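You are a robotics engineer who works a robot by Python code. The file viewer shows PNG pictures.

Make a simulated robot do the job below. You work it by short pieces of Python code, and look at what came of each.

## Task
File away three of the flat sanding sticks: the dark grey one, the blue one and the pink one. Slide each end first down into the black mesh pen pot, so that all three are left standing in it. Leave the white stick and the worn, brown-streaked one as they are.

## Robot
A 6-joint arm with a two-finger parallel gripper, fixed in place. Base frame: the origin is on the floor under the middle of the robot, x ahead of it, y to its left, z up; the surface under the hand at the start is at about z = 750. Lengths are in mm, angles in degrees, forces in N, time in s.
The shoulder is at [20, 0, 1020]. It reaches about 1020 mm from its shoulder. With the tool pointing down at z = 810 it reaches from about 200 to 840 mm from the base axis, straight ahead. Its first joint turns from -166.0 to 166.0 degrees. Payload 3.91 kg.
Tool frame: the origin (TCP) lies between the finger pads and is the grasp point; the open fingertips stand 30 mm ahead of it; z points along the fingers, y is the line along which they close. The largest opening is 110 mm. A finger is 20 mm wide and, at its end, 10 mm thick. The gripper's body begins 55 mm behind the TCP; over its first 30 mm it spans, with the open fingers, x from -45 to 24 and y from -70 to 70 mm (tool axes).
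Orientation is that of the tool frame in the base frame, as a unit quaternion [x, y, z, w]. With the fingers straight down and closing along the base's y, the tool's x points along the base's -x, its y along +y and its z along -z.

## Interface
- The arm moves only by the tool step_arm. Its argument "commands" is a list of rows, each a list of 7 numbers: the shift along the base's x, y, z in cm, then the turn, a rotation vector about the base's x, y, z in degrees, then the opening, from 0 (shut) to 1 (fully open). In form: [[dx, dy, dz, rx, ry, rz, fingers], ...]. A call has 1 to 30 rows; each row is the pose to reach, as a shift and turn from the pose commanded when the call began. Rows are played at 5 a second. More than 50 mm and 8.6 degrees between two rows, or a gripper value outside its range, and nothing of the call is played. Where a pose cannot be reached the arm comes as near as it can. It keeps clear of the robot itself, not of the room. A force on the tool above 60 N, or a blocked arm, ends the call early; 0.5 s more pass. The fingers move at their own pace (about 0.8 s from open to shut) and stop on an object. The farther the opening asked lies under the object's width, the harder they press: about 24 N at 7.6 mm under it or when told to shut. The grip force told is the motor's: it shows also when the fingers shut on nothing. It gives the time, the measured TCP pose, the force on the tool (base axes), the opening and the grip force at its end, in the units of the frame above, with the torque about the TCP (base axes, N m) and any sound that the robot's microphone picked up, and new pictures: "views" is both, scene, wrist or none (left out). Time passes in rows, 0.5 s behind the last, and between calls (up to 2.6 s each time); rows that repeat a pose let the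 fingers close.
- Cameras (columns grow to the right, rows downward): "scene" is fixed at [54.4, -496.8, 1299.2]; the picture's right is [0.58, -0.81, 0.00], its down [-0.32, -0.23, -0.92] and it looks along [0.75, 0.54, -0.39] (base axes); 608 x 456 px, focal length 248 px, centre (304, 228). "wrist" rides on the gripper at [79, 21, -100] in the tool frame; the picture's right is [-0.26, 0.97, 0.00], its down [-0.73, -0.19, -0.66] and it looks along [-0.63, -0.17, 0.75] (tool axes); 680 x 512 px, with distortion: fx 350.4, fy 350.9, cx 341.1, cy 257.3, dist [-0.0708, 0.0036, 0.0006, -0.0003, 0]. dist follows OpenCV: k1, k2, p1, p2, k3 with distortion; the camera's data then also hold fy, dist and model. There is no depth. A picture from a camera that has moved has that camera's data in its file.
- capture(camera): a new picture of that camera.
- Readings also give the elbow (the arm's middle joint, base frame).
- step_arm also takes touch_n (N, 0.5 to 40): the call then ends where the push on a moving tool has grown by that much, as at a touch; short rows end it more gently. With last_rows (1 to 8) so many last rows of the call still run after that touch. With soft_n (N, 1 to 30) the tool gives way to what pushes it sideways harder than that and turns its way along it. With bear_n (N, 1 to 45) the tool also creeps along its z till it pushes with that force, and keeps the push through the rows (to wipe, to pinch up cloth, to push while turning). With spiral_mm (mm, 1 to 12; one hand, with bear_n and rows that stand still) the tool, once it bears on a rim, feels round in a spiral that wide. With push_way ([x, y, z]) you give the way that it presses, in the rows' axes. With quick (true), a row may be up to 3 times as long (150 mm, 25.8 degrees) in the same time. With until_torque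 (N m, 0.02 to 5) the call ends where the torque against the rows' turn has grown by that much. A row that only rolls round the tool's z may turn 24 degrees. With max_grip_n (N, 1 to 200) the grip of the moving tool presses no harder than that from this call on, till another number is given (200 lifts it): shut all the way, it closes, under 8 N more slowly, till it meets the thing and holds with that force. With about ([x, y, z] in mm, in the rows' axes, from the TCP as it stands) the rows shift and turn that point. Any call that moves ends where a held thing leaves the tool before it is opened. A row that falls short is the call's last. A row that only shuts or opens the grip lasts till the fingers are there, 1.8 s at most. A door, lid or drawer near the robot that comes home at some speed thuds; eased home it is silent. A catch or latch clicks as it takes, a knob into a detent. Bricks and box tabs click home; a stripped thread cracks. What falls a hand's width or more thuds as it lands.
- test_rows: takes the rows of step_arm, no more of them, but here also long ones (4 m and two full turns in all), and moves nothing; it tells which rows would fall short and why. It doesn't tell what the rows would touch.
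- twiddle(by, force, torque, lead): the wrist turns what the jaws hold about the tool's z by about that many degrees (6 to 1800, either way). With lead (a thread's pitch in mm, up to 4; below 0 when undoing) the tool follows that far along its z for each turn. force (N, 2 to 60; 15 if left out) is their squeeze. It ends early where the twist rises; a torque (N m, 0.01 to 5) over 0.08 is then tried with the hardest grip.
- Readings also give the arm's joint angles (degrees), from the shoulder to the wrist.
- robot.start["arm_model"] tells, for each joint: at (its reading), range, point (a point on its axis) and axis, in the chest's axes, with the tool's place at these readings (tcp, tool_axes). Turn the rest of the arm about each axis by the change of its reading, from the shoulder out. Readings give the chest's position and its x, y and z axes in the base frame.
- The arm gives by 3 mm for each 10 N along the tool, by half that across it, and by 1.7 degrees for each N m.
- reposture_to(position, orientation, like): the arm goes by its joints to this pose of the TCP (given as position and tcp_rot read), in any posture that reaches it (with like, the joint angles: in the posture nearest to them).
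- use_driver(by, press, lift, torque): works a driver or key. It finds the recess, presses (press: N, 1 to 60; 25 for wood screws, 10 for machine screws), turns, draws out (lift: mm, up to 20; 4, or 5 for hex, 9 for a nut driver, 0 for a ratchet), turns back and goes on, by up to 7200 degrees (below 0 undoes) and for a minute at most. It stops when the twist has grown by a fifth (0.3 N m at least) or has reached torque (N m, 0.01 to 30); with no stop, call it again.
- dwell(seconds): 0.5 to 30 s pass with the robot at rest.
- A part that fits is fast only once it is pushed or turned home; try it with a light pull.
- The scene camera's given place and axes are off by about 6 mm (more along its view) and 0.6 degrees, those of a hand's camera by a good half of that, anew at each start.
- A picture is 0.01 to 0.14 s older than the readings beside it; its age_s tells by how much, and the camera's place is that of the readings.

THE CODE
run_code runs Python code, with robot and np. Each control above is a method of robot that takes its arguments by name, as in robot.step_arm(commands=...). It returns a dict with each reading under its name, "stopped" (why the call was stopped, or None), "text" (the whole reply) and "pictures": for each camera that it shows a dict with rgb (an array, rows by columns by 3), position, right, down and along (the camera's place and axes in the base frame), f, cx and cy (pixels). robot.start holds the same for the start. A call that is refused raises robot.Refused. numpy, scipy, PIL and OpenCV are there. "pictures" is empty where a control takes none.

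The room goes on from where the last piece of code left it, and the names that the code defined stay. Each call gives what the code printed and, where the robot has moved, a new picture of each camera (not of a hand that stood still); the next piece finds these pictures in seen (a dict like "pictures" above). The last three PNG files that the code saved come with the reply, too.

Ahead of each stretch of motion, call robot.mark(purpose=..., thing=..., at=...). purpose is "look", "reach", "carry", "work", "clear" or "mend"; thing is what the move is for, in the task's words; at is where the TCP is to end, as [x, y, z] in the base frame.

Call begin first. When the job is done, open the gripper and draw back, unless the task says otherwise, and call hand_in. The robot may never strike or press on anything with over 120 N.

Request:
begin()

```text
The code runs in /workdir/runs/start0.
time_s: 0.0
position: [426.2, 318.0, 1059.2]
tcp_rot: [-0.001, 1.0, -0.001, 0.0]
ft_force: [-0.2, -0.5, 0.2]
wrist_torque: [0.03, -0.05, 0.0]
opening: 110.0
gripper_force: 0.1
joint angles: [-38.1, 24.2, 0.0, 83.6, 0.0, 72.1, 38.1]
elbow: [133.7, 88.3, 1413.7]
chest position: [0.5, 1.3, 1020.0]
chest axes: [[1.0, -0.0002, 0.0], [0.0002, 1.0, 0.0], [0.0, 0.0, 1.0]]
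at 0 s; pictures: scene, wrist
```

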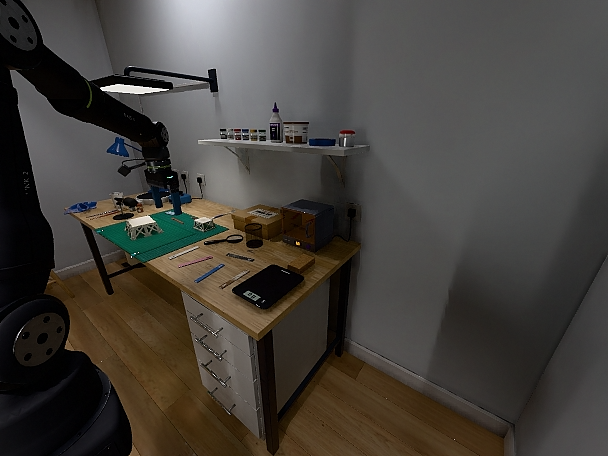

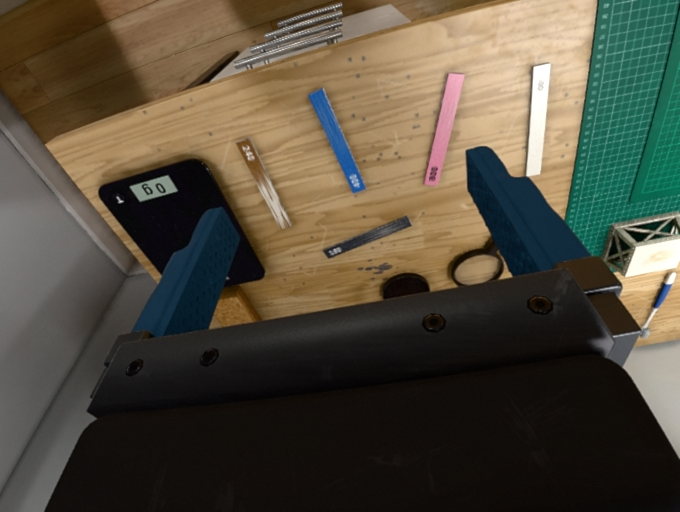

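```python
import cv2, json
from PIL import Image
s=robot.start
print(s.keys())
for k,v in s['pictures'].items():
    print(k,{a:(b if a!='rgb' else b.shape) for a,b in v.items()})
print(s['arm_model'])
sc=s['pictures']['scene']['rgb']; wr=s['pictures']['wrist']['rgb']
Image.fromarray(sc[180:330,140:340]).resize((1400,1050),Image.BICUBIC).save('sc.png')
Image.fromarray(wr[0:340,180:600]).resize((1260,1020),Image.BICUBIC).save('wr.png')
```

```text
dict_keys(['stopped', 'text', 'time_s', 'position', 'tcp_rot', 'ft_force', 'wrist_torque', 'opening', 'gripper_force', 'joint angles', 'elbow', 'chest position', 'chest axes', 'pictures', 'arm_model'])
scene {'position': array([  54.4, -496.8, 1299.2]), 'right': array([ 0.5826, -0.8128,  0.    ]), 'down': array([-0.3183, -0.2282, -0.9201]), 'along': array([ 0.7479,  0.536 , -0.3916]), 'f': 247.5, 'cx': 304.0, 'cy': 228.0, 'age_s': 0.103, 'rgb': (456, 608, 3)}
wrist {'position': array([ 347.1,  339.5, 1158.7]), 'right': array([2.577e-01, 9.662e-01, 8.000e-04]), 'down': array([ 0.7293, -0.195 ,  0.6559]), 'along': array([ 0.6339, -0.1684, -0.7548]), 'f': 350.4, 'cx': 341.1, 'cy': 257.3, 'fy': 350.9, 'dist': array([-0.0708,  0.0036,  0.0006, -0.0003,  0.    ]), 'model': 'radial', 'age_s': 0.117, 'rgb': (512, 680, 3)}
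{'at': [-38.1, 24.19, 0.0, 83.63, 0.0, 72.14, 38.08], 'range': [[-164.0, 164.0], [-84.0, 118.0], [0.0, 0.0], [2.0, 152.0], [-164.0, 164.0], [-115.0, 115.0], [-172.0, 172.0]], 'point': [[20.0, 0.0, -170.0], [20.0, 0.0, 0.0], [60.6, 31.9, 114.9], [133.9, 89.3, 395.4], [222.6, 158.8, 327.7], [426.4, 318.6, 244.4], [426.4, 318.6, 174.4]], 'axis': [[0.0, 0.0, -1.0], [-0.617, 0.787, 0.0], [0.0, 0.0, 0.0], [-0.617, 0.787, 0.0], [0.7492, 0.5874, -0.3061], [-0.617, 0.787, 0.0], [0.0006, 0.0004, -1.0]], 'slides': [False, False, False, False, False, False, False], 'tcp': [426.5, 318.7, 39.4], 'tool_axes': [[-1.0, -0.0003, -0.0006], [-0.0004, 1.0, 0.0004], [0.0006, 0.0004, -1.0]]}
at 0 s; pictures: sc.png, wr.png
```

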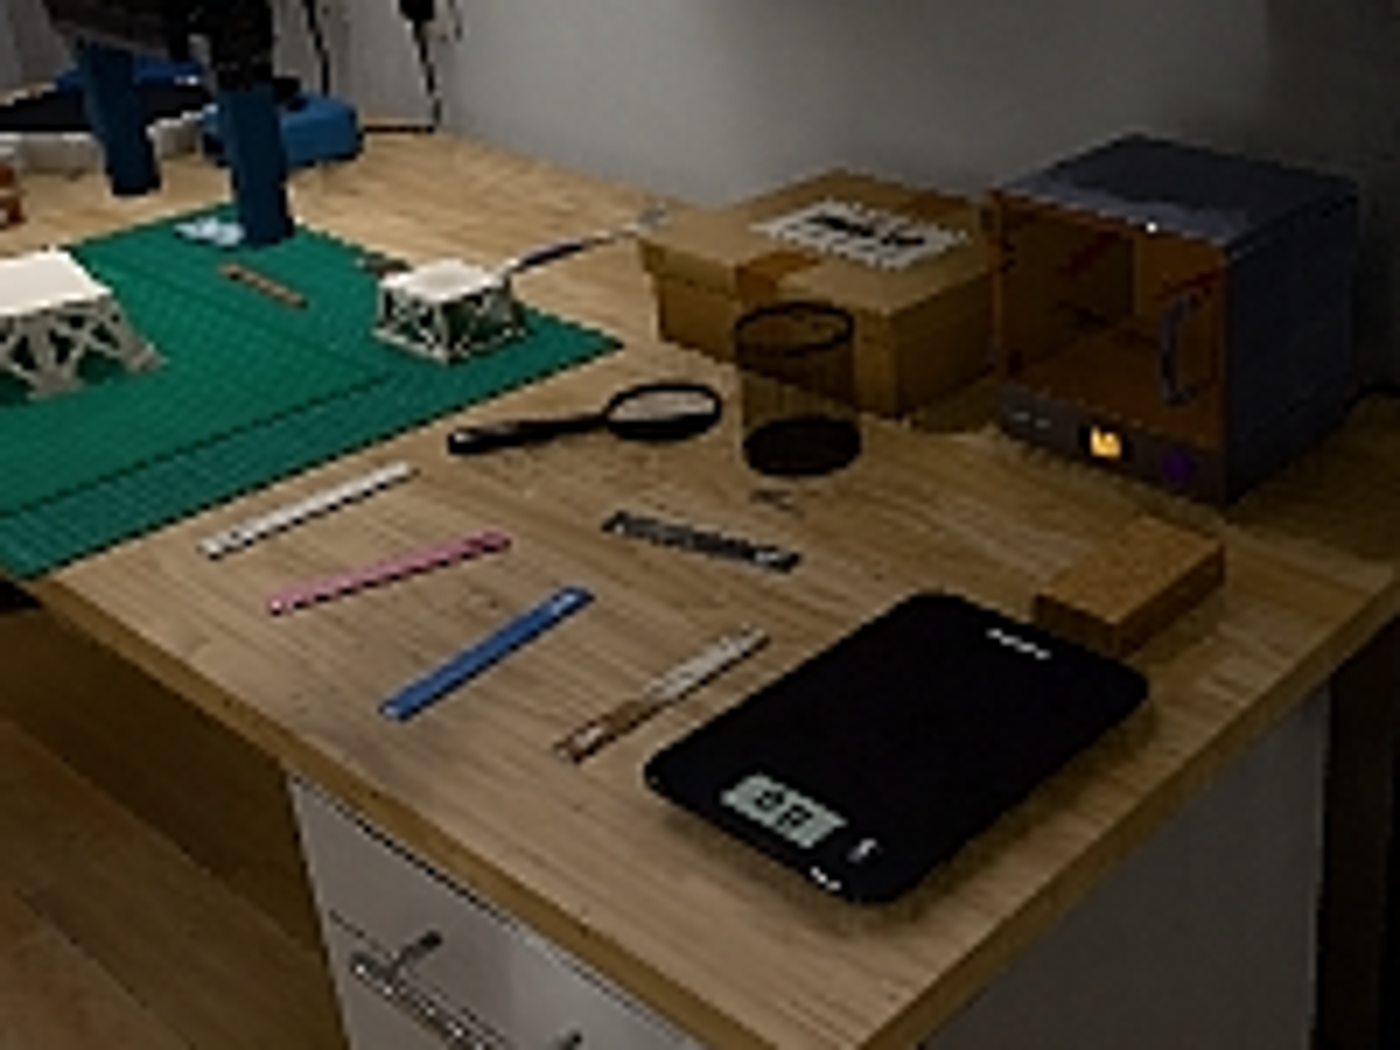

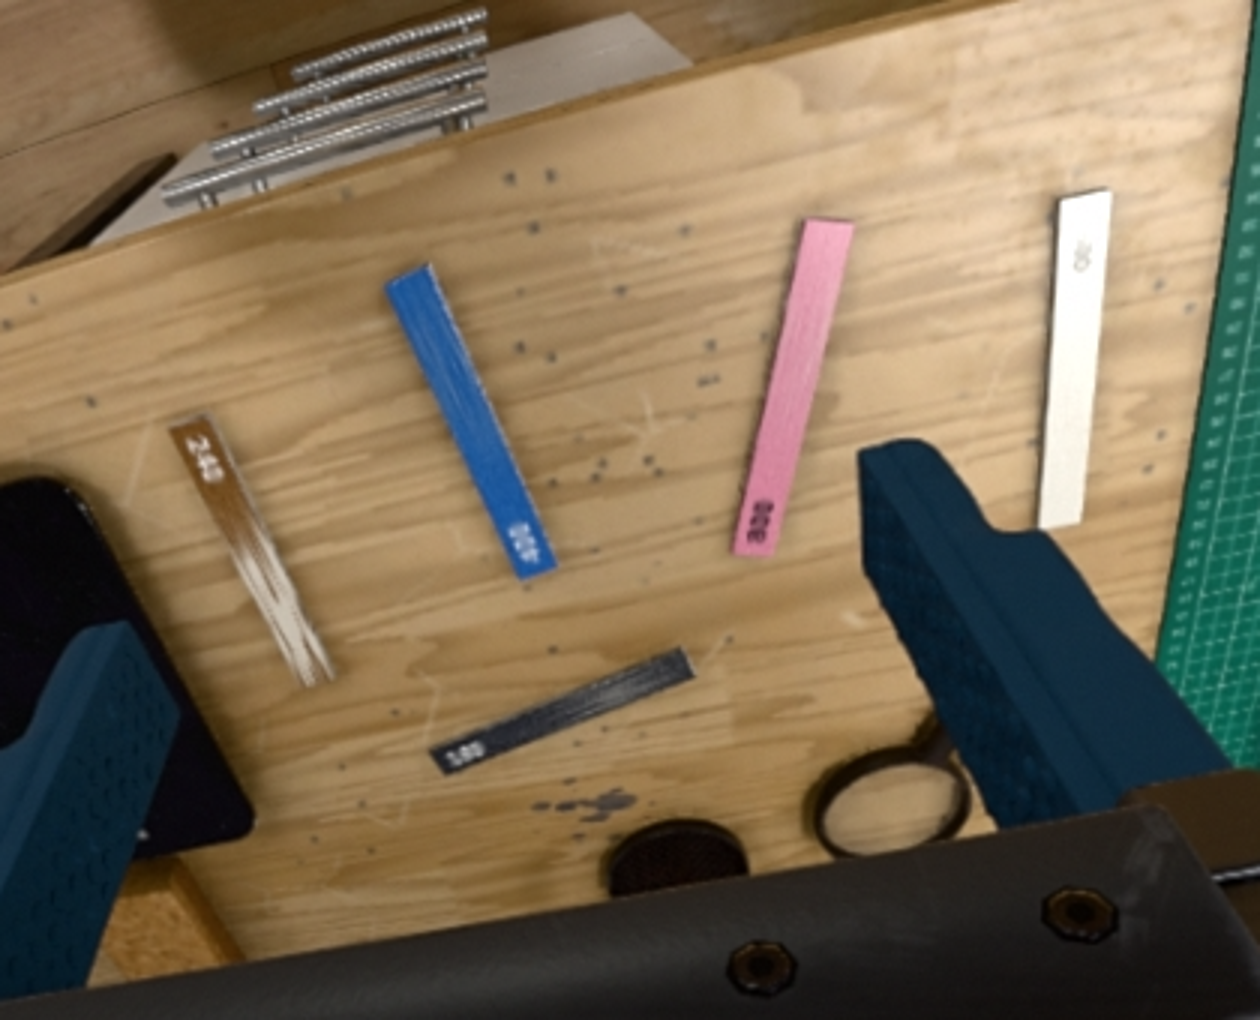

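```python
from scipy.spatial.transform import Rotation as Rot, Slerp
np.set_printoptions(precision=1,suppress=True)
def ray(p,u,v):
    if 'dist' in p:
        K=np.array([[p['f'],0,p['cx']],[0,p['fy'],p['cy']],[0,0,1]])
        x,y=cv2.undistortPoints(np.array([[[u,v]]],float),K,np.array(p['dist'],float))[0,0]
    else: x,y=(u-p['cx'])/p['f'],(v-p['cy'])/p['f']
    d=x*np.array(p['right'])+y*np.array(p['down'])+np.array(p['along'])
    return np.array(p['position'],float),d/np.linalg.norm(d)
def onz(p,u,v,z):
    o,d=ray(p,u,v); return o+d*(z-o[2])/d[2]
def proj(p,X):
    X=np.atleast_2d(X)-p['position']
    c=np.stack([X@p['right'],X@p['down'],X@p['along']],1)
    if 'dist' in p:
        K=np.array([[p['f'],0,p['cx']],[0,p['fy'],p['cy']],[0,0,1]])
        return cv2.projectPoints(c,np.zeros(3),np.zeros(3),K,np.array(p['dist'],float))[0][:,0]
    return np.stack([p['cx']+p['f']*c[:,0]/c[:,2],p['cy']+p['f']*c[:,1]/c[:,2]],1)
def tri(rs):
    A=np.zeros((3,3));b=np.zeros(3)
    for o,d in rs:
        M=np.eye(3)-np.outer(d,d);A+=M;b+=M@o
    X=np.linalg.solve(A,b)
    return X,[np.linalg.norm(np.cross(X-o,d)) for o,d in rs]
S0=s['pictures']['scene'];W0=s['pictures']['wrist']
cs=lambda x,y:(140+(x+.5)/7-.5,180+(y+.5)/7-.5)
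cw=lambda x,y:(180+(x+.5)/3-.5,(y+.5)/3-.5)
pairs={'blue near':((390,714),(408,275)),'blue far':((582,592),(538,574)),'pink near':((272,605),(829,221)),'pink far':((508,538),(752,555)),
'white near':((205,549),(1085,193)),'white far':((410,467),(1060,526)),'grey L':((612,518),(686,662)),'grey R':((798,562),(437,763)),'brown near':((565,753),(190,422)),'brown far':((762,633),(322,682))}
for k,(a,b) in pairs.items():
    X,e=tri([ray(S0,*cs(*a)),ray(W0,*cw(*b))]); print(k,X,np.array(e),onz(W0,*cw(*b),754),onz(S0,*cs(*a),754))
for n,c in {'blue':[(386,287),(430,264),(557,567),(519,580)],'pink':[(805,219),(854,223),(773,556),(732,553)],'grey':[(429,752),(679,647),(694,676),(445,775)]}.items():
    P=np.array([onz(W0,*cw(*q),754) for q in c]);print(n,P,[round(np.linalg.norm(P[i]-P[(i+1)%4]),1) for i in range(4)])
print('pot base',onz(S0,*cs(801,447),752),onz(S0,*cs(742,452),752),onz(S0,*cs(861,441),752))
print('pot base w',onz(W0,*cw(608,875),752),onz(W0,*cw(748,865),752),onz(W0,*cw(678,818),752))
for z in (830,840,850,860): print(onz(S0,*cs(794,326),z),onz(S0,*cs(734,331),z),onz(S0,*cs(854,321),z))
```

```text
blue near [446.7 284.3 752.3] [0.5 0.5] [446.8 284.4 754. ] [444.9 281.8 754. ]
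blue far [582.7 301.5 753.3] [0.8 0.8] [581.4 301.8 754. ] [583.1 301.  754. ]
pink near [466.1 435.3 755.4] [0. 0.] [466.5 435.6 754. ] [467.2 437.7 754. ]
pink far [597.3 394.2 752.9] [0.7 0.7] [595.8 394.2 754. ] [597.2 392.8 754. ]
white near [475.  524.5 759.5] [0.9 0.9] [477.7 526.9 754. ] [478.3 535.  754. ]
white far [613.9 525.5 756.8] [1. 1.] [614.5 526.8 754. ] [618.1 531.5 754. ]
grey L [647.9 357.8 754.5] [2.7 2.7] [644.9 358.3 754. ] [652.4 360.5 754. ]
grey R [682.9 225.3 749.4] [3.8 3.8] [674.4 227.8 754. ] [683.2 221.8 754. ]
brown near [479.3 181.7 750.5] [0.9 0.9] [477.2 183.4 754. ] [477.7 177.6 754. ]
brown far [618.3 186.3 747.9] [2.1 2.1] [611.8 189.4 754. ] [614.9 179.8 754. ]
blue [[448.8 275.3 754. ]
 [445.2 293.3 754. ]
 [580.1 310.6 754. ]
 [582.2 293.  754. ]] [np.float64(18.3), np.float64(136.0), np.float64(17.7), np.float64(134.6)]
pink [[463.7 427.2 754. ]
 [469.2 444.4 754. ]
 [598.6 403.1 754. ]
 [592.6 385.8 754. ]] [np.float64(18.0), np.float64(135.8), np.float64(18.3), np.float64(135.4)]
grey [[666.4 226.  754. ]
 [635.7 356.3 754. ]
 [653.9 360.9 754. ]
 [683.2 229.4 754. ]] [np.float64(133.9), np.float64(18.8), np.float64(134.7), np.float64(17.1)]
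pot base [798.3 339.3 752. ] [768.8 367.1 752. ] [829.8 311.7 752. ]
pot base w [779.8 296.3 752. ] [792.3 373.4 752. ] [746.1 340.5 752. ]
[823.1 363.3 830. ] [792.3 390.7 830. ] [854.3 335.5 830. ]
[806.7 345.  840. ] [776.5 371.8 840. ] [837.3 317.8 840. ]
[790.3 326.6 850. ] [760.8 352.9 850. ] [820.2 300.  850. ]
[773.9 308.3 860. ] [745.1 334.  860. ] [803.2 282.3 860. ]
at 0 s; pictures: none, as the robot has not moved
```

```python
from scipy.optimize import least_squares
am=s['arm_model']; CH=np.array(s['chest position'])
def fk(q,pts=False):
    R=np.eye(3);t=np.zeros(3);P=[]
    for i in range(7):
        a=np.array(am['axis'][i]);p=np.array(am['point'][i])
        P.append(R@p+t+CH)
        if np.linalg.norm(a)<.5: continue
        Ri=Rot.from_rotvec(a/np.linalg.norm(a)*np.radians(q[i]-am['at'][i])).as_matrix()
        t=t+R@(p-Ri@p);R=R@Ri
    X=R@np.array(am['tcp'])+t+CH; M=R@np.array(am['tool_axes']).T
    return (X,M,P) if pts else (X,M)
def ik(X,M,q0):
    idx=[0,1,3,4,5,6]
    def f(v):
        q=np.zeros(7);q[idx]=v;x,m=fk(q)
        return np.r_[x-X,300*Rot.from_matrix(m@M.T).as_rotvec(),1e-3*(v-np.array(q0)[idx])]
    r=least_squares(f,np.array(q0,float)[idx]);q=np.zeros(7);q[idx]=r.x
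    return q,np.linalg.norm(r.fun[:6])
def ori(az,pitch):
    # az: heading of h; pitch: fingers lean from straight down toward h
    return (Rot.from_euler('z',az,degrees=True)*Rot.from_euler('y',-pitch,degrees=True)).as_matrix()@np.diag([-1.,1,-1])
R0=Rot.from_quat(s['tcp_rot']).as_matrix();P0=np.array(s['position'])
im=np.clip((wr/255.)**0.6*255,0,255).astype(np.uint8)
im=cv2.resize(im,None,fx=3,fy=3,interpolation=cv2.INTER_CUBIC)
for sy in (-1,1):
    for y in (55,65):
        q=proj(W0,[P0+R0@np.array(v) for v in [(10,sy*y,-30),(10,sy*y,30),(-10,sy*y,30),(-10,sy*y,-30)]])
        cv2.polylines(im,[((q+.5)*3-.5).astype(np.int32)],False,(255,0,0) if y==55 else (255,255,0),1)
Image.fromarray(im[380:1100,330:1850]).save('f.png')
for th in (0,20,30,40):
    print('theta',th)
    for n,tip,az in (('blue',(565,299,751),7.4),('pink',(578,400,751),-17.7),('greyA',(671,245,751),-77),('greyB',(649,341,751),103)):
        M=ori(az,-th);X=np.array(tip)-M@np.array([-10 if th else 0,0,30]);print(' ',n,X,*ik(X,M,am['at']))
    for az in (-30,-10,7,23,50):
        M=ori(az,78-th)
        print('  drop',az,[ik(np.array([800,335,z])-M@np.array([0,0,30]),M,am['at'])[0] for z in (990,872)])
```

```text
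theta 0
  blue [565. 299. 781.] [-28.7  57.5   0.   73.4   0.   49.   21.3] 8.863645898899164e-06
  pink [578. 400. 781.] [-35.6  64.4   0.   58.5   0.   57.1  53.3] 1.1628569918765372e-05
  greyA [671. 245. 781.] [-20.5  65.5   0.   56.1   0.   58.4  97.5] 1.949344087920162e-05
  greyB [649. 341. 781.] [-28.4  68.    0.   50.7   0.   61.2 -74.6] 3.407464328709108e-05
  drop -30 [array([-37.7,  66.5,   0. ,  45.3, -86.5,  65.1, 108.6]), array([-37.7,  76.6,   0. ,  43.2, -90.3,  64.8, 117.6])]
  drop -10 [array([ -34. ,   57.8,    0. ,   63. , -104.9,   44.7,  122. ]), array([-34. ,  68.6,   0. ,  61.4,  66.7, -47.7, -46. ])]
  drop 7 [array([ -29. ,   53.6,    0. ,   71.5, -133.8,   30.5,  142.8]), array([-29. ,  65. ,   0. ,  69.8,  36.6, -37.9, -25.6])]
  drop 23 [array([-23.2,  52.3,   0. ,  74.1,   0.6, -24.4,  -0.5]), array([-23.2,  63.9,   0. ,  72.5,   0.4, -34.4,  -0.3])]
  drop 50 [array([-14. ,  55.9,   0. ,  66.9, -66.2, -38.9,  51.9]), array([-14. ,  67. ,   0. ,  65.2, -56.7, -43.4,  39.3])]
theta 20
  blue [565.9 299.1 782.6] [-26.5  65.6   0.   57.9   6.6  75.6  16.4] 1.639121453212219e-05
  pink [578.8 399.7 782.6] [-31.1  71.1   0.   46.   15.3  76.8  43.5] 2.421266533054854e-05
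  greyA [671.2 244.2 782.6] [-14.7  65.8   0.   57.4  23.7  58.4  78.9] 1.572124329786302e-05
  greyB [648.8 341.8 782.6] [-33.7  72.1   0.   44.  -19.6  72.3 -61.9] 3.76859215936968e-05
  drop -30 [array([-35.5,  63.6,   0. ,  39.4, -60.5,  62.5,  88.5]), array([-35.5,  71.7,   0. ,  41.3, -65.6,  58. ,  98.8])]
  drop -10 [array([-32.3,  55. ,   0. ,  55.9, -64.6,  39.2,  84.2]), array([-32.3,  64. ,   0. ,  57.5, -77.7,  35.7, 100.7])]
  drop 7 [array([-28. ,  51. ,   0. ,  63.5, -63.2,  19.9,  73.2]), array([-28. ,  60.5,   0. ,  65. , -95.3,  17.8, 107.1])]
  drop 23 [array([-23.2,  49.7,   0. ,  65.9,  -1.7,   6.4,   1.8]), array([ -23.2,   59.4,    0. ,   67.4, -177.6,    4.8,  177.7])]
  drop 50 [array([-15.5,  53.2,   0. ,  59.4,  65.3,  31.9, -81.5]), array([-15.5,  62.4,   0. ,  60.9, -97. , -28.9,  78. ])]
theta 30
  blue [571.3 299.8 782. ] [-25.5  71.5   0.   47.8   9.   89.5  15.8] 2.613541390692697e-05
  pink [584.  398.1 782. ] [-28.9  76.4   0.   37.2  21.3  88.1  41.8] 3.663333809209421e-05
  greyA [672.4 238.8 782. ] [-11.5  67.2   0.   57.1  34.7  61.4  70. ] 1.5672033761585546e-05
  greyB [647.6 347.2 782. ] [-36.4  75.6   0.   38.9 -27.8  79.7 -58. ] 4.524196513831893e-05
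  drop -30 [array([-33.8,  63.9,   0. ,  33.9, -47.2,  65.4,  77.9]), array([-33.8,  70.9,   0. ,  37.8, -51.6,  58.3,  87.2])]
  drop -10 [array([-30.9,  55.7,   0. ,  49.5, -44.3,  44.2,  65.2]), array([-30.9,  63.6,   0. ,  52.7, -54.2,  36.9,  78.1])]
  drop 7 [array([-27.3,  51.9,   0. ,  56.6, -31.9,  29.1,  42.4]), array([-27.3,  60.3,   0. ,  59.6, -47.8,  20.3,  59.8])]
  drop 23 [array([-23.2,  50.7,   0. ,  58.7,  -0.4,  22.5,   0.5]), array([-23.2,  59.2,   0. ,  61.7,  -0.8,  11.1,   1. ])]
  drop 50 [array([-16.7,  54. ,   0. ,  52.7,  41.5,  38.1, -58.6]), array([-16.7,  62.1,   0. ,  55.8,  53.7,  30.5, -73.3])]
theta 40
  blue [576.5 300.5 780.4] [-24.7  78.5   0.   36.3  11.4 103.6  16.1] 4.123312422380902e-05
  pink [589.1 396.5 780.4] [-27.1  83.    0.   26.7  27.4  99.8  42.3] 5.8307296012774963e-05
  greyA [673.6 233.7 780.4] [-8.7 69.5  0.  56.1 44.6 66.  62.5] 1.712370378496946e-05
  greyB [646.4 352.3 780.4] [-38.8  80.1   0.   32.9 -35.4  87.6 -56. ] 5.793250761940991e-05
  drop -30 [array([-31.8,  65.9,   0. ,  26. , -34.9,  71.5,  68.3]), array([-31.8,  71.5,   0. ,  32.4, -38. ,  61.9,  76. ])]
  drop -10 [array([-29.4,  58.1,   0. ,  40.9, -29. ,  53.6,  51.1]), array([-29.4,  64.8,   0. ,  45.8, -34.4,  43.7,  59.3])]
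  drop 7 [array([-26.4,  54.6,   0. ,  47.4, -17.5,  43. ,  28.5]), array([-26.4,  61.7,   0. ,  51.9, -22.7,  32. ,  35.1])]
  drop 23 [array([-23.2,  53.5,   0. ,  49.3,  -0.2,  39.1,   0.3]), array([-23.2,  60.8,   0. ,  53.8,  -0.3,  27.4,   0.4])]
  drop 50 [array([-18. ,  56.5,   0. ,  43.9,  25.6,  49.1, -43.7]), array([-18. ,  63.4,   0. ,  48.6,  31.4,  38.8, -51.7])]
at 0 s; pictures: f.png
```

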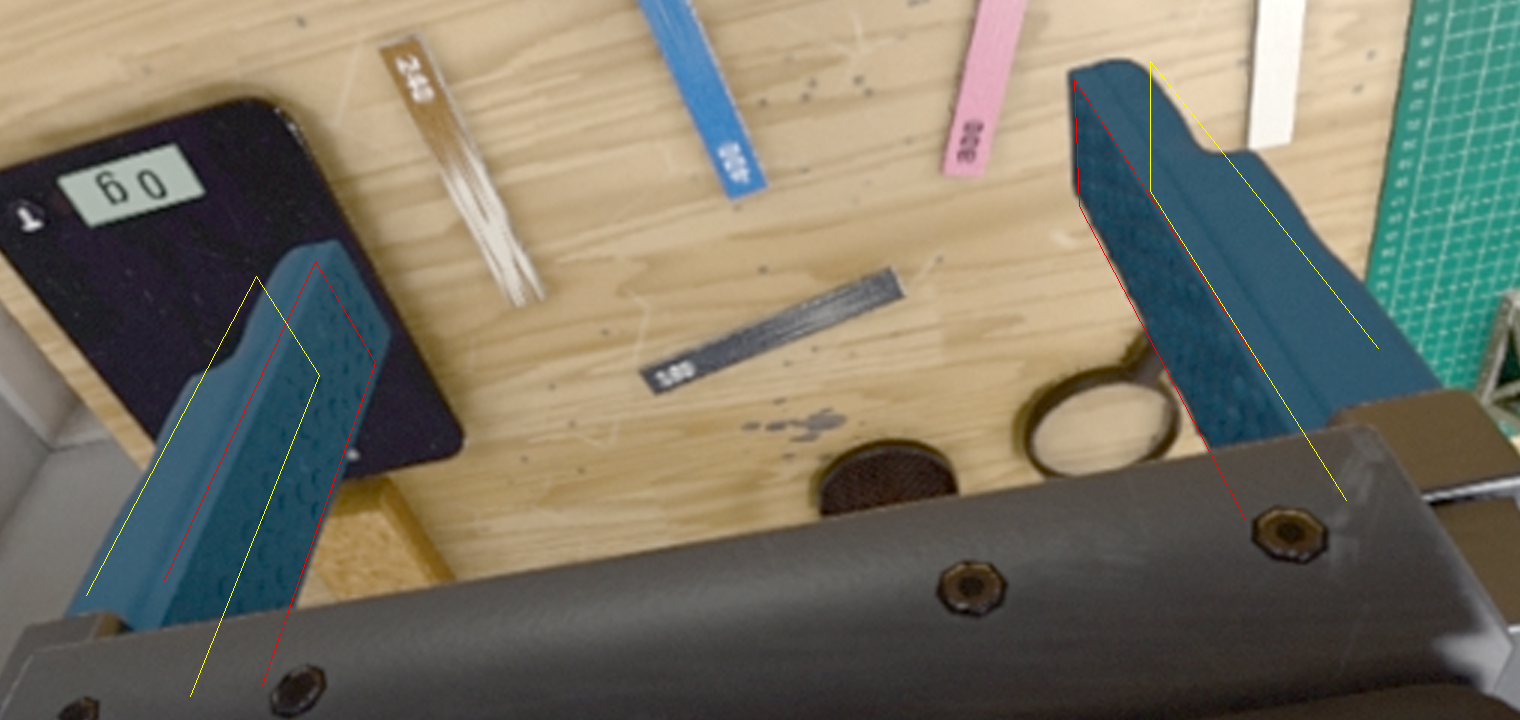

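```python
last=s
def pose(r=None):
    r=r or last
    return np.array(r['position'],float),Rot.from_quat(r['tcp_rot']).as_matrix()
from scipy.interpolate import CubicSpline
def rows_from(fn,g,v=40,w=7.8,nmin=2,start=None):
    """fn(u)->(X,M), u in 0..1; eased rows. g: number or function of u"""
    P,R=start or pose()
    us=np.linspace(0,1,401);ps=[fn(u) for u in us]
    c=np.r_[0,np.cumsum([max(np.linalg.norm(b[0]-a[0])/v,np.degrees(Rot.from_matrix(b[1]@a[1].T).magnitude())/w,1e-9) for a,b in zip(ps,ps[1:])])]
    n=max(nmin,int(np.ceil(c[-1]+2)))
    t=np.linspace(0,n,n*50+1);vel=np.minimum(1,np.minimum(t,n-t)/2);d=np.cumsum(vel);d=d/d[-1]*c[-1]
    rows=[]
    for k in range(1,n+1):
        u=float(np.interp(d[k*50],c,us));X,M=fn(u)
        rows.append([float(x) for x in (*((X-P)/10),*np.degrees(Rot.from_matrix(M@R.T).as_rotvec()),g(u) if callable(g) else g)])
    return rows
def line(X,M,start=None):
    P,R=start or pose();sl=Slerp([0,1],Rot.from_matrix([R,M]))
    return lambda u:(P+(np.array(X)-P)*u,sl(u).as_matrix())
def show(r): print({k:r.get(k) for k in ('stopped','time_s','position','tcp_rot','ft_force','wrist_torque','opening','gripper_force','joint angles')})
def go(rows,**kw):
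    global last
    last=robot.step_arm(commands=rows,**kw);print(last['text']);return last
CP=R0.T@(W0['position']-P0);CA=R0.T@np.stack([W0['right'],W0['down'],W0['along']],1)
def cam_at(X,M,cp=None,ca=None):
    cp=CP if cp is None else cp;ca=CA if ca is None else ca
    A=M@ca;return dict(position=X+M@cp,right=A[:,0],down=A[:,1],along=A[:,2],f=W0['f'],fy=W0['fy'],cx=W0['cx'],cy=W0['cy'],dist=W0['dist'])
TH=33;COR=np.array([-10,0,30.])
Mg=ori(-77.2,-TH);print(Mg, Mg@COR)
Xg=np.array([672,243,751])-Mg@COR
for h in (100,130,160):
  for f in (0.8,0.9,1):
    X=Xg+[0,0,h];X[:2]=P0[:2]+(X[:2]-P0[:2])*f;M=line(X,Mg)(f)[1]
    print(h,f,X,proj(cam_at(X,M),[(795,335,845),(835,335,845),(795,375,845),(795,335,752),(675,228,754),(645,358,754)]).round().tolist())
X1=Xg+[0,0,130];X1[:2]=P0[:2]+(X1[:2]-P0[:2])*.9;M1=line(X1,Mg)(.9)[1]
rows=rows_from(line(X1,M1),lambda u:1-.66*u);print(len(rows));print(robot.test_rows(commands=rows)['text'])
for n,q,z in (('cork',(1130,580),780),('uv box corner',(1222,505),750),('uv box corner2',(1003,435),750),('card box',(893,418),750),('card box2',(660,338),750)): print(n,onz(S0,*cs(*q),z))
```

```text
[[-0.2  1.  -0.1]
 [ 0.8  0.2  0.5]
 [ 0.5 -0.  -0.8]] [ -1.8   7.8 -30.6]
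100 0.8 [624.2 251.8 881.6] [[740.0, 159.0], [800.0, 184.0], [771.0, 75.0], [612.0, 160.0], [408.0, 259.0], [421.0, 64.0]]
100 0.9 [649.  243.5 881.6] [[704.0, 77.0], [780.0, 96.0], [720.0, -14.0], [586.0, 115.0], [389.0, 244.0], [373.0, 50.0]]
100 1 [673.8 235.2 881.6] [[637.0, 8.0], [727.0, 13.0], [636.0, -85.0], [547.0, 79.0], [367.0, 236.0], [325.0, 50.0]]
130 0.8 [624.2 251.8 911.6] [[688.0, 159.0], [745.0, 181.0], [716.0, 86.0], [587.0, 161.0], [403.0, 250.0], [414.0, 76.0]]
130 0.9 [649.  243.5 911.6] [[655.0, 93.0], [724.0, 107.0], [670.0, 14.0], [564.0, 123.0], [388.0, 238.0], [374.0, 65.0]]
130 1 [673.8 235.2 911.6] [[599.0, 38.0], [677.0, 40.0], [600.0, -43.0], [530.0, 93.0], [369.0, 232.0], [332.0, 66.0]]
160 0.8 [624.2 251.8 941.6] [[647.0, 160.0], [700.0, 178.0], [671.0, 95.0], [566.0, 162.0], [399.0, 242.0], [409.0, 85.0]]
160 0.9 [649.  243.5 941.6] [[618.0, 105.0], [680.0, 117.0], [631.0, 36.0], [546.0, 129.0], [387.0, 234.0], [374.0, 77.0]]
160 1 [673.8 235.2 941.6] [[571.0, 60.0], [639.0, 62.0], [572.0, -10.0], [516.0, 103.0], [371.0, 230.0], [338.0, 79.0]]
12
every row is in reach
cork [750.4  16.9 780. ]
uv box corner [903.   53.6 750. ]
uv box corner2 [898.8 238.8 750. ]
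card box [873.5 322.3 750. ]
card box2 [873.1 579.6 750. ]
at 0 s; pictures: scene, wrist
```

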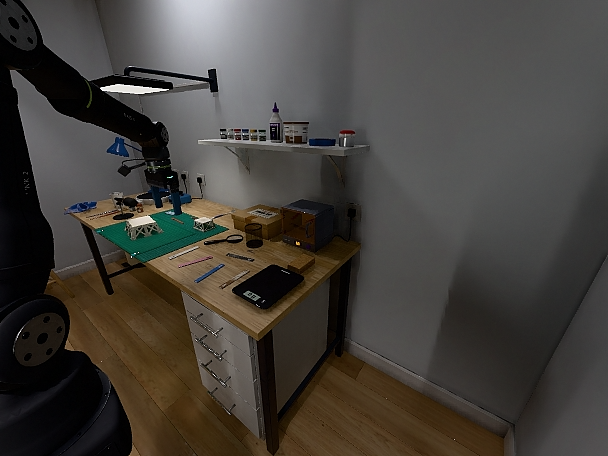

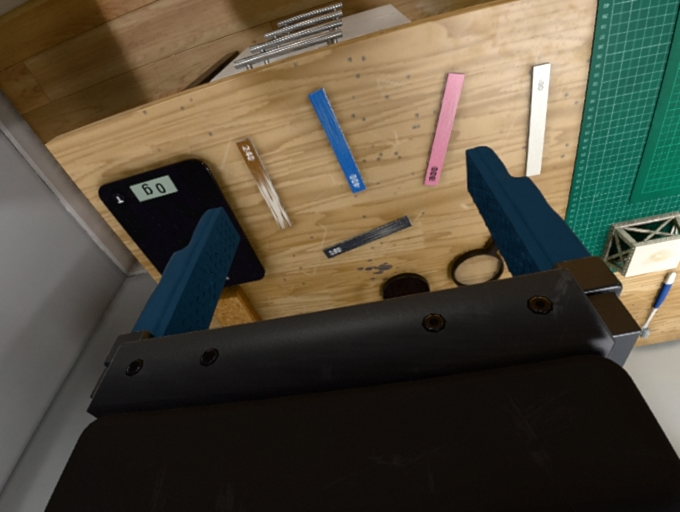

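```python
X1=np.array([664,240,940.]);M1=line(X1,Mg)(.96)[1]
robot.mark(purpose="reach",thing="dark grey sanding stick",at=[float(x) for x in Xg])
r1=go(rows_from(line(X1,M1),lambda u:1-.66*u),views='both')
W1=r1['pictures']['wrist']
Image.fromarray(W1['rgb']).resize((1360,1024),Image.BICUBIC).save('w1.png')
```

```text
time_s: 3.1
position: [663.4, 241.0, 939.6]
tcp_rot: [0.579, 0.766, 0.172, -0.217]
ft_force: [-0.5, 0.1, -0.1]
wrist_torque: [0.01, 0.01, 0.01]
opening: 39.3
gripper_force: 0.1
joint angles: [-11.4, 54.3, 0.0, 57.4, 33.6, 73.3, 74.2]
elbow: [337.5, 62.9, 1291.8]
joints allow a turn about the tool's z of: [90.0, -240.0]
chest position: [0.5, 1.3, 1020.0]
chest axes: [[1.0, 0.0, 0.0], [0.0, 1.0, 0.0], [0.0, 0.0, 1.0]]
at 3 s; pictures: scene, wrist, w1.png
```

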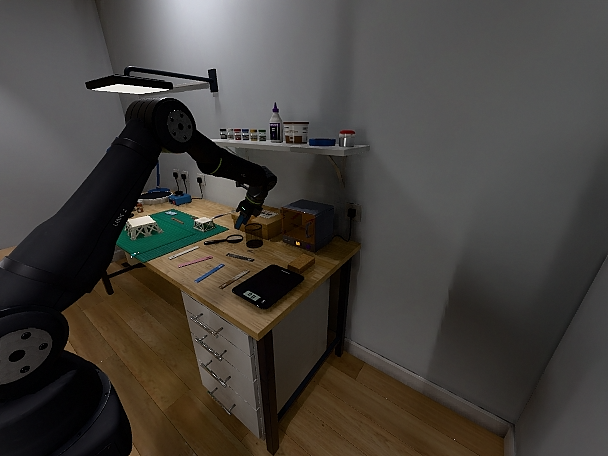

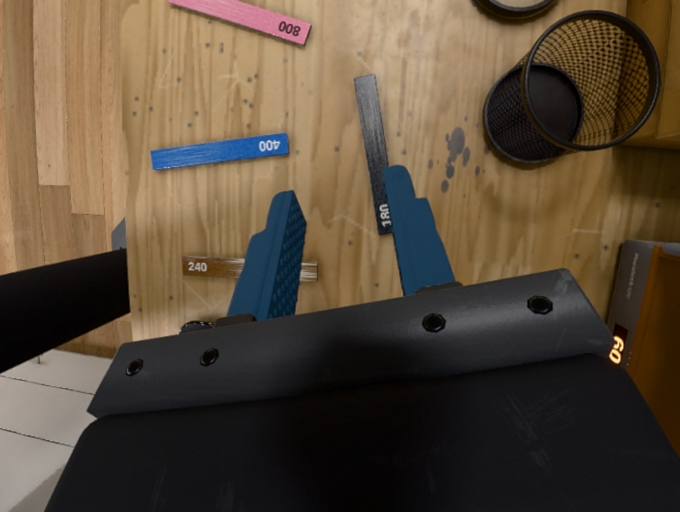

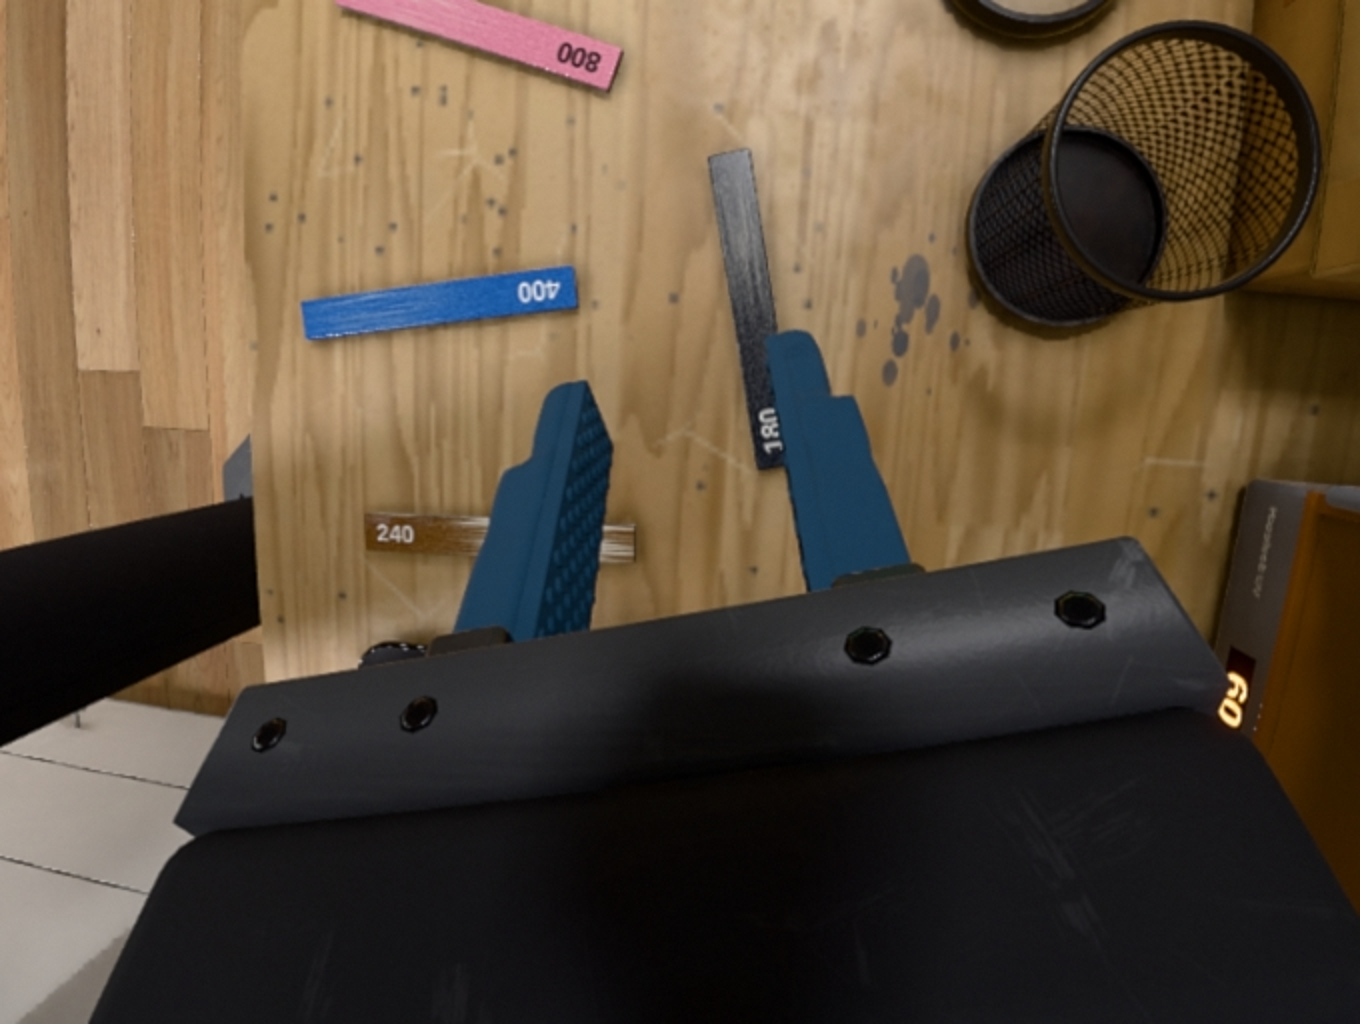

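```python
c2=lambda x,y:((x+.5)/2-.5,(y+.5)/2-.5)
cf=lambda x,y:((x+330+.5)/3-.5,(y+380+.5)/3-.5)
def blob(p,uv,r=3):
    g=cv2.cvtColor(p['rgb'],cv2.COLOR_RGB2LAB).astype(np.float32);g=g[...,0]+2*g[...,2]
    d=cv2.GaussianBlur(g,(0,0),4)-cv2.GaussianBlur(g,(0,0),1.3)
    u,v=int(round(uv[0])),int(round(uv[1]));w=d[v-r:v+r+1,u-r:u+r+1];w=np.clip(w-.4*w.max(),0,None)
    yy,xx=np.mgrid[-r:r+1,-r:r+1];return np.array([u+(w*xx).sum()/w.sum(),v+(w*yy).sum()/w.sum()])
d0=[(510,178),(550,176),(533,228),(685,231),(621,290),(520,292),(519,346),(551,357),(710,345),(648,460),(658,472),(601,463),(596,478),(553,482),(553,649),(394,711),(343,766),(91,402),(371,850),(315,840)]
d1=[(273,197),(269,228),(302,217),(329,102),(358,159),(351,249),(378,250),(393,227),(415,91),(499,159),(512,152),(490,202),(501,211),(497,251),(674,298),(701,485),(341,595),(1153,512),(1211,496)]
A0=[blob(W0,cw(*q)) for q in d0];A1=[blob(W1,c2(*q)) for q in d1]
tracks=[]
for a in A0:
    e=[np.linalg.norm(onz(W0,*a,750)-onz(W1,*b,750)) for b in A1];j=int(np.argmin(e))
    if e[j]<8: tracks.append(('t',{0:a,1:A1[j]}));print(onz(W0,*a,750),onz(W1,*A1[j],750)-onz(W0,*a,750))
for a,b in [((386,287),(307,340)),((430,264),(302,302)),((557,567),(574,266)),((519,580),(577,307)),((773,556),(622,50)),((732,553),(608,91)),((429,752),(758,470)),((679,647),(708,156)),((694,676),(749,149))]:
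    tracks.append(('s',{0:np.array(cw(*a)),1:np.array(c2(*b))}))
poses=[(P0,R0),pose(r1)];pics=[W0,W1]
fing=[((10,55,30),cf(1068,72)),((-10,55,30),cf(1073,193)),((10,-55,30),cf(337,240)),((-10,-55,30),cf(391,331)),((10,-19.6,30),c2(587,380)),((-10,-19.6,30),c2(613,447)),((10,19.6,30),c2(767,337))]
def ba(wf=0.7):
    def res(v):
        cp=CP+v[:3];ca=Rot.from_rotvec(np.radians(v[3:6])).as_matrix()@CA
        cams=[cam_at(*p,cp,ca) for p in poses];out=[v[:3]/3.5,v[3:6]/.35,[(v[6]-750)/5,(v[7]-4)/2]]
        for k,o in tracks:
            z=v[6]+(v[7] if k=='s' else 0)
            X=np.mean([onz(cams[i],*uv,z) for i,uv in o.items()],0)
            for i,uv in o.items(): out.append((proj(cams[i],X)[0]-uv)/.5)
        c=cam_at(np.zeros(3),np.eye(3),cp,ca)
        for X,uv in fing: out.append((proj(c,np.array(X,float))[0]-uv)*wf)
        return np.concatenate(out)
    r=least_squares(res,np.r_[np.zeros(6),750,4],loss='soft_l1',diff_step=None,x_scale=1)
    print(r.x.round(2).tolist(),np.sqrt(np.diag(np.linalg.inv(r.jac.T@r.jac))).round(2).tolist());print(r.fun)
    return CP+r.x[:3],Rot.from_rotvec(np.radians(r.x[3:6])).as_matrix()@CA,r.x[6],r.x[7]
ba(0.001)
cp,ca,ZT,TK=ba()
C=[cam_at(*p,cp,ca) for p in poses]
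for n,c in {'blue':[(386,287),(430,264),(557,567),(519,580)],'pink':[(805,219),(854,223),(773,556),(732,553)],'grey':[(429,752),(679,647),(694,676),(445,775)]}.items():
    P=np.array([onz(C[0],*cw(*q),ZT+TK) for q in c]);print(n,P,[round(np.linalg.norm(P[i]-P[(i+1)%4]),1) for i in range(4)])
print([onz(C[1],*c2(*q),ZT+TK) for q in [(758,470),(708,156),(749,149),(776,328)]])
Image.fromarray(np.clip((W1['rgb'][0:180,470:680]/255.)**.6*255,0,255).astype(np.uint8)).resize((1260,1080),Image.BICUBIC).save('pot.png')
```

```text
[425.5 328.2 750. ] [6.2 1.7 0. ]
[428.4 342.3 750. ] [6.1 1.5 0. ]
[443.6 332.5 750. ] [6.2 1.7 0. ]
[458.3 385.3 750. ] [5.9 1.4 0. ]
[473.4 358.8 750. ] [5.9 1.6 0. ]
[464.8 322.4 750. ] [ 7.8 -1.2  0. ]
[484.8 317.3 750. ] [6.2 1.7 0. ]
[490.7 328.2 750. ] [6.3 1.5 0. ]
[502.4 388.7 750. ] [5.6 1.5 0. ]
[543.5 358.  750. ] [5.1 1.  0. ]
[549.2 360.5 750. ] [-0.6 -1.6  0. ]
[540.3 338.4 750. ] [5.2 2.2 0. ]
[545.6 335.  750. ] [-0.1  5.6  0. ]
[543.5 317.4 750. ] [5.7 1.3 0. ]
[625.  298.9 750. ] [6.2 1.4 0. ]
[642.8 216.  750. ] [4.6 1.6 0. ]
[459.5 146.9 750. ] [6.9 2.4 0. ]
[-0.88, 3.3, -5.35, 0.2, -0.11, 0.1, 744.77, 2.98] [2.33, 2.58, 5.25, 0.21, 0.18, 0.34, 5.46, 0.46]
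[-0.3  0.9 -1.5  0.6 -0.3  0.3 -1.  -0.5  0.3  0.1 -0.2  0.3  0.2 -0.
 -0.1  0.1  0.4  0.1 -0.2  0.3  0.1  0.1 -0.2  0.1  0.3  0.1 -0.2  0.2
 -1.9  2.4 -1.9 -2.9  0.3  0.2 -0.3  0.2  0.2  0.4 -0.5  0.1  0.2 -0.
 -0.   0.2 -0.4 -0.2  0.5 -0.6 -3.2 -3.9  6.5 -3.6  0.6 -0.4  0.4  0.8
  2.4 -4.9  5.9  4.6 -0.1  0.1 -0.1 -0.2  0.   0.4 -0.6 -0.2 -0.2 -0.6
  1.4  0.2  0.6  0.3 -0.5  0.5 -0.6 -1.   1.1 -0.3 -0.3  0.2 -0.1 -0.5
  0.3 -0.1  0.1  0.4  0.1 -0.2  0.3  0.2 -0.7 -0.1  0.5 -1.2 -0.5  0.2
 -0.1 -0.9 -0.3  0.2 -0.1 -0.6  1.5  0.7 -2.   2.2  0.3  0.3 -0.8  0.4
 -0.  -0.  -0.  -0.  -0.  -0.  -0.   0.  -0.  -0.  -0.   0.  -0.  -0. ]
[1.95, -1.35, -7.05, 0.28, -0.13, -0.94, 747.2, 3.29] [0.67, 0.6, 0.87, 0.2, 0.13, 0.22, 1.21, 0.46]
[ 0.6 -0.4 -2.   0.8 -0.4 -2.7 -0.6 -0.4  0.5  0.5 -0.6  0.4  0.4  0.4
 -0.5  0.2  0.5  0.4 -0.5  0.5  0.2  0.3 -0.4  0.1  0.4  0.2 -0.3  0.3
 -1.7  2.4 -2.  -2.8  0.4  0.2 -0.3  0.3  0.3  0.4 -0.5  0.2  0.3 -0.1
 -0.   0.3 -0.3 -0.4  0.7 -0.5 -3.1 -4.1  6.8 -3.4  0.6 -0.7  0.7  0.9
  2.4 -5.1  6.2  4.8 -0.1 -0.1  0.2 -0.1 -0.   0.1 -0.1 -0.1 -0.4 -1.
  2.1  0.1  1.1  0.1 -0.4  1.2 -0.3 -0.6  0.7 -0.2 -0.1  0.6 -0.6 -0.4
  0.2 -0.2  0.3  0.4  0.1 -0.3  0.6  0.2 -0.6 -0.1  0.5 -1.  -0.4  0.2
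 -0.1 -0.7 -0.6  0.   0.4 -0.9  1.6  0.7 -1.9  2.3  0.4  0.3 -0.7  0.5
 -0.3 -0.3 -0.7  0.2 -0.5 -1.2 -0.3  0.8  0.3 -1.4  0.8  0.2 -1.5 -0.1]
blue [[451.6 271.9 750.5]
 [447.7 290.3 750.5]
 [586.  310.4 750.5]
 [588.5 292.3 750.5]] [np.float64(18.8), np.float64(139.8), np.float64(18.2), np.float64(138.4)]
pink [[464.2 428.1 750.5]
 [469.6 445.7 750.5]
 [603.2 405.6 750.5]
 [597.4 387.8 750.5]] [np.float64(18.5), np.float64(139.5), np.float64(18.7), np.float64(139.1)]
grey [[676.6 224.7 750.5]
 [642.2 358.3 750.5]
 [661.  363.3 750.5]
 [693.8 228.5 750.5]] [np.float64(137.9), np.float64(19.4), np.float64(138.7), np.float64(17.6)]
[array([676.3, 223.8, 750.5]), array([643.8, 360.3, 750.5]), array([661.6, 363.8, 750.5]), array([679.3, 287.8, 750.5])]
at 3 s; pictures: pot.png
```

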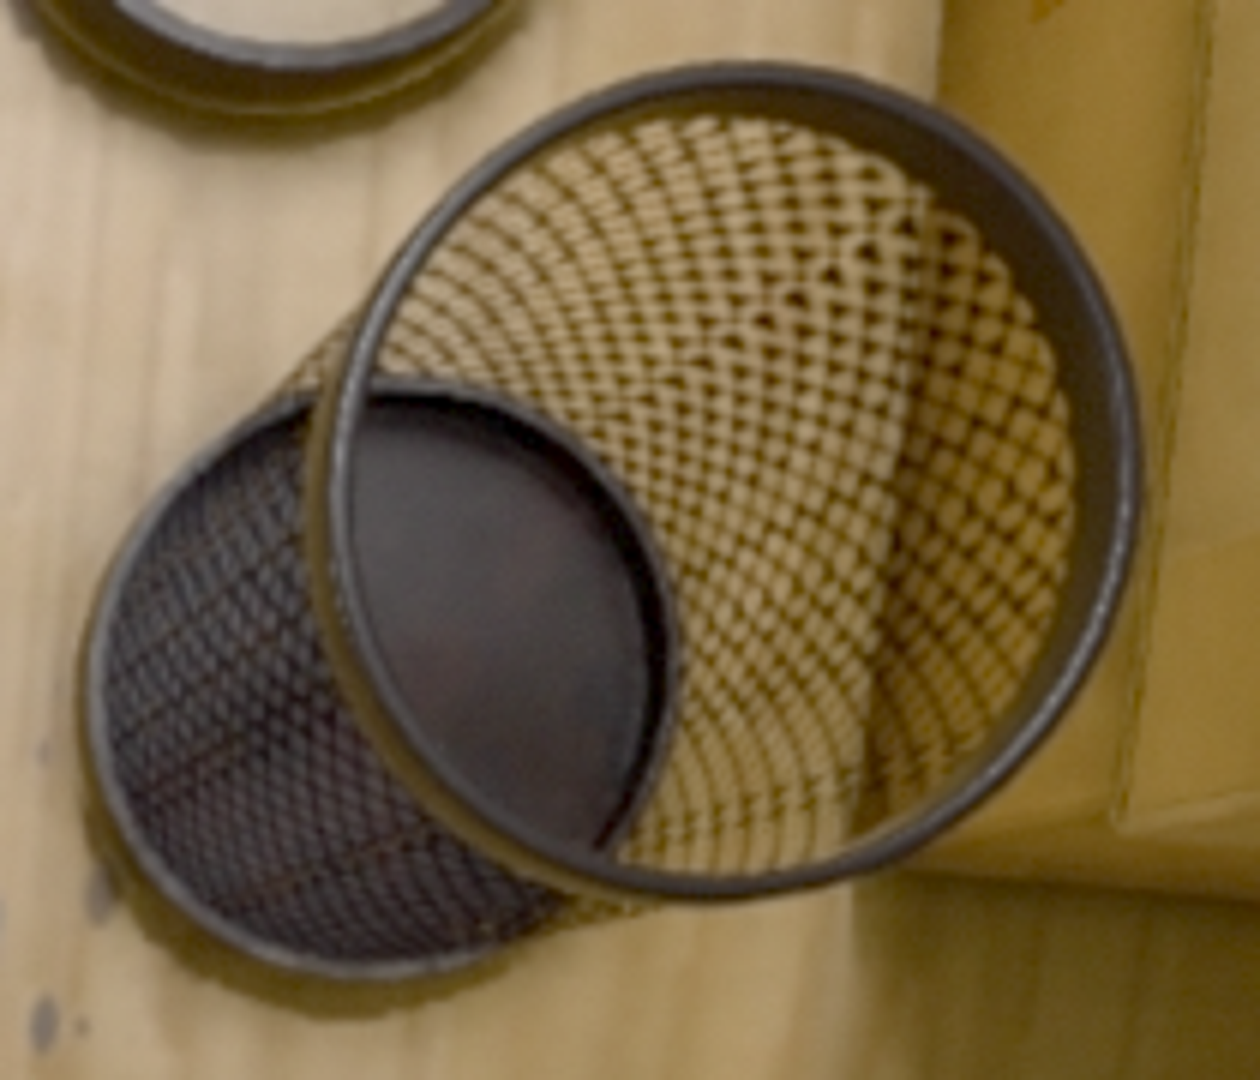

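```python
tracks=[t for i,t in enumerate(tracks) if i not in (5,10,12)]
cp,ca,ZT,TK=ba(.3)
C=[cam_at(*p,cp,ca) for p in poses]
cpot=lambda x,y:(470+(x+.5)/6-.5,(y+.5)/6-.5)
rim=[cpot(*q) for q in [(750,72),(600,108),(480,178),(385,300),(343,440),(345,580),(400,705),(500,815),(610,870),(720,888),(860,860),(1000,760),(1100,615),(1128,470),(1090,300),(1000,168),(880,92)]]
bas=[cpot(*q) for q in [(400,385),(500,402),(600,470),(660,570),(673,670),(650,790),(500,942),(380,968),(250,935),(150,850),(97,720),(108,600),(170,495),(280,410)]]
def circ(P):
    r=least_squares(lambda v:np.linalg.norm(P[:,:2]-v[:2],axis=1)-v[2],[*P[:,:2].mean(0),40]);return r.x,r.fun.std()
print('base ring',circ(np.array([onz(C[1],*q,ZT+7) for q in bas])))
for z in (830,835,840,845,850): print(z,circ(np.array([onz(C[1],*q,z) for q in rim])))
g=[onz(C[1],*c2(*q),ZT+TK) for q in [(758,470),(708,156),(749,149)]];print(g)
dg=(g[1]-g[0]);Lg=np.linalg.norm(dg);dg/=Lg;endg=g[0]+(g[2]-g[1])/2;azg=np.degrees(np.arctan2(-dg[1],-dg[0]));print(Lg,azg,endg)
Mg=ori(azg,-TH);Xg=endg+dg*14-Mg@COR;Xg[2]=750-(Mg@COR)[2]
robot.mark(purpose="reach",thing="dark grey sanding stick",at=[float(x) for x in Xg])
r2=go(rows_from(line(Xg+[0,0,16],Mg),.34),views='wrist')
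W2=r2['pictures']['wrist']
Image.fromarray(W2['rgb']).resize((1360,1024),Image.BICUBIC).save('w1.png')
```

```text
[1.67, -0.63, -7.4, 0.23, -0.16, -0.67, 747.37, 3.37] [1.31, 0.97, 1.75, 0.22, 0.15, 0.34, 1.57, 0.46]
[ 0.5 -0.2 -2.1  0.7 -0.5 -1.9 -0.5 -0.3  0.5  0.4 -0.5  0.3  0.3  0.3
 -0.4  0.2  0.5  0.3 -0.4  0.4  0.1  0.2 -0.3  0.   0.3  0.1 -0.2  0.3
  0.3  0.1 -0.2  0.3  0.2  0.3 -0.4  0.1  0.2 -0.1  0.1  0.2 -0.4 -0.4
  0.8 -0.6  0.5 -0.7  0.8  0.9 -0.1 -0.2  0.3 -0.2 -0.1  0.1  0.  -0.2
 -0.5 -1.   2.2  0.1  0.9  0.  -0.3  1.  -0.4 -0.7  0.7 -0.2 -0.2  0.6
 -0.5 -0.4  0.2 -0.2  0.3  0.3  0.  -0.3  0.5  0.1 -0.7 -0.1  0.5 -1.2
 -0.5  0.2 -0.  -0.9 -0.6  0.   0.4 -0.9  1.5  0.6 -1.8  2.1  0.3  0.3
 -0.6  0.4 -0.6 -0.5 -0.6 -0.3 -0.4 -0.6 -0.3  0.3 -0.2 -0.7  0.1 -0.1
 -1.1 -0.3]
base ring (array([799.6, 336.9,  40.1]), np.float64(0.31702478494983444))
830 (array([805.8, 341.1,  42.2]), np.float64(0.3074153774170499))
835 (array([803.2, 339.3,  41.3]), np.float64(0.3010991546980451))
840 (array([800.6, 337.6,  40.4]), np.float64(0.2947829319790404))
845 (array([798. , 335.9,  39.6]), np.float64(0.2884667092600497))
850 (array([795.4, 334.2,  38.7]), np.float64(0.28215048654104974))
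[array([676.5, 223.3, 750.7]), array([644.6, 359.8, 750.7]), array([662.4, 363.3, 750.7])]
140.22379048335034 -76.85650070032855 [685.4 225.  750.7]
time_s: 4.7
position: [684.5, 229.3, 797.1]
tcp_rot: [0.597, 0.751, 0.177, -0.219]
ft_force: [-0.6, 1.1, 0.1]
wrist_torque: [0.04, -0.01, 0.02]
opening: 39.3
gripper_force: 0.1
joint angles: [-10.1, 67.6, 0.0, 54.5, 36.6, 64.8, 69.0]
elbow: [392.0, 61.8, 1206.3]
joints allow a turn about the tool's z of: [100.0, -240.0]
chest position: [0.5, 1.3, 1020.0]
chest axes: [[1.0, 0.0, 0.0], [0.0, 1.0, 0.0], [0.0, 0.0, 1.0]]
at 5 s; pictures: scene, wrist, w1.png
```

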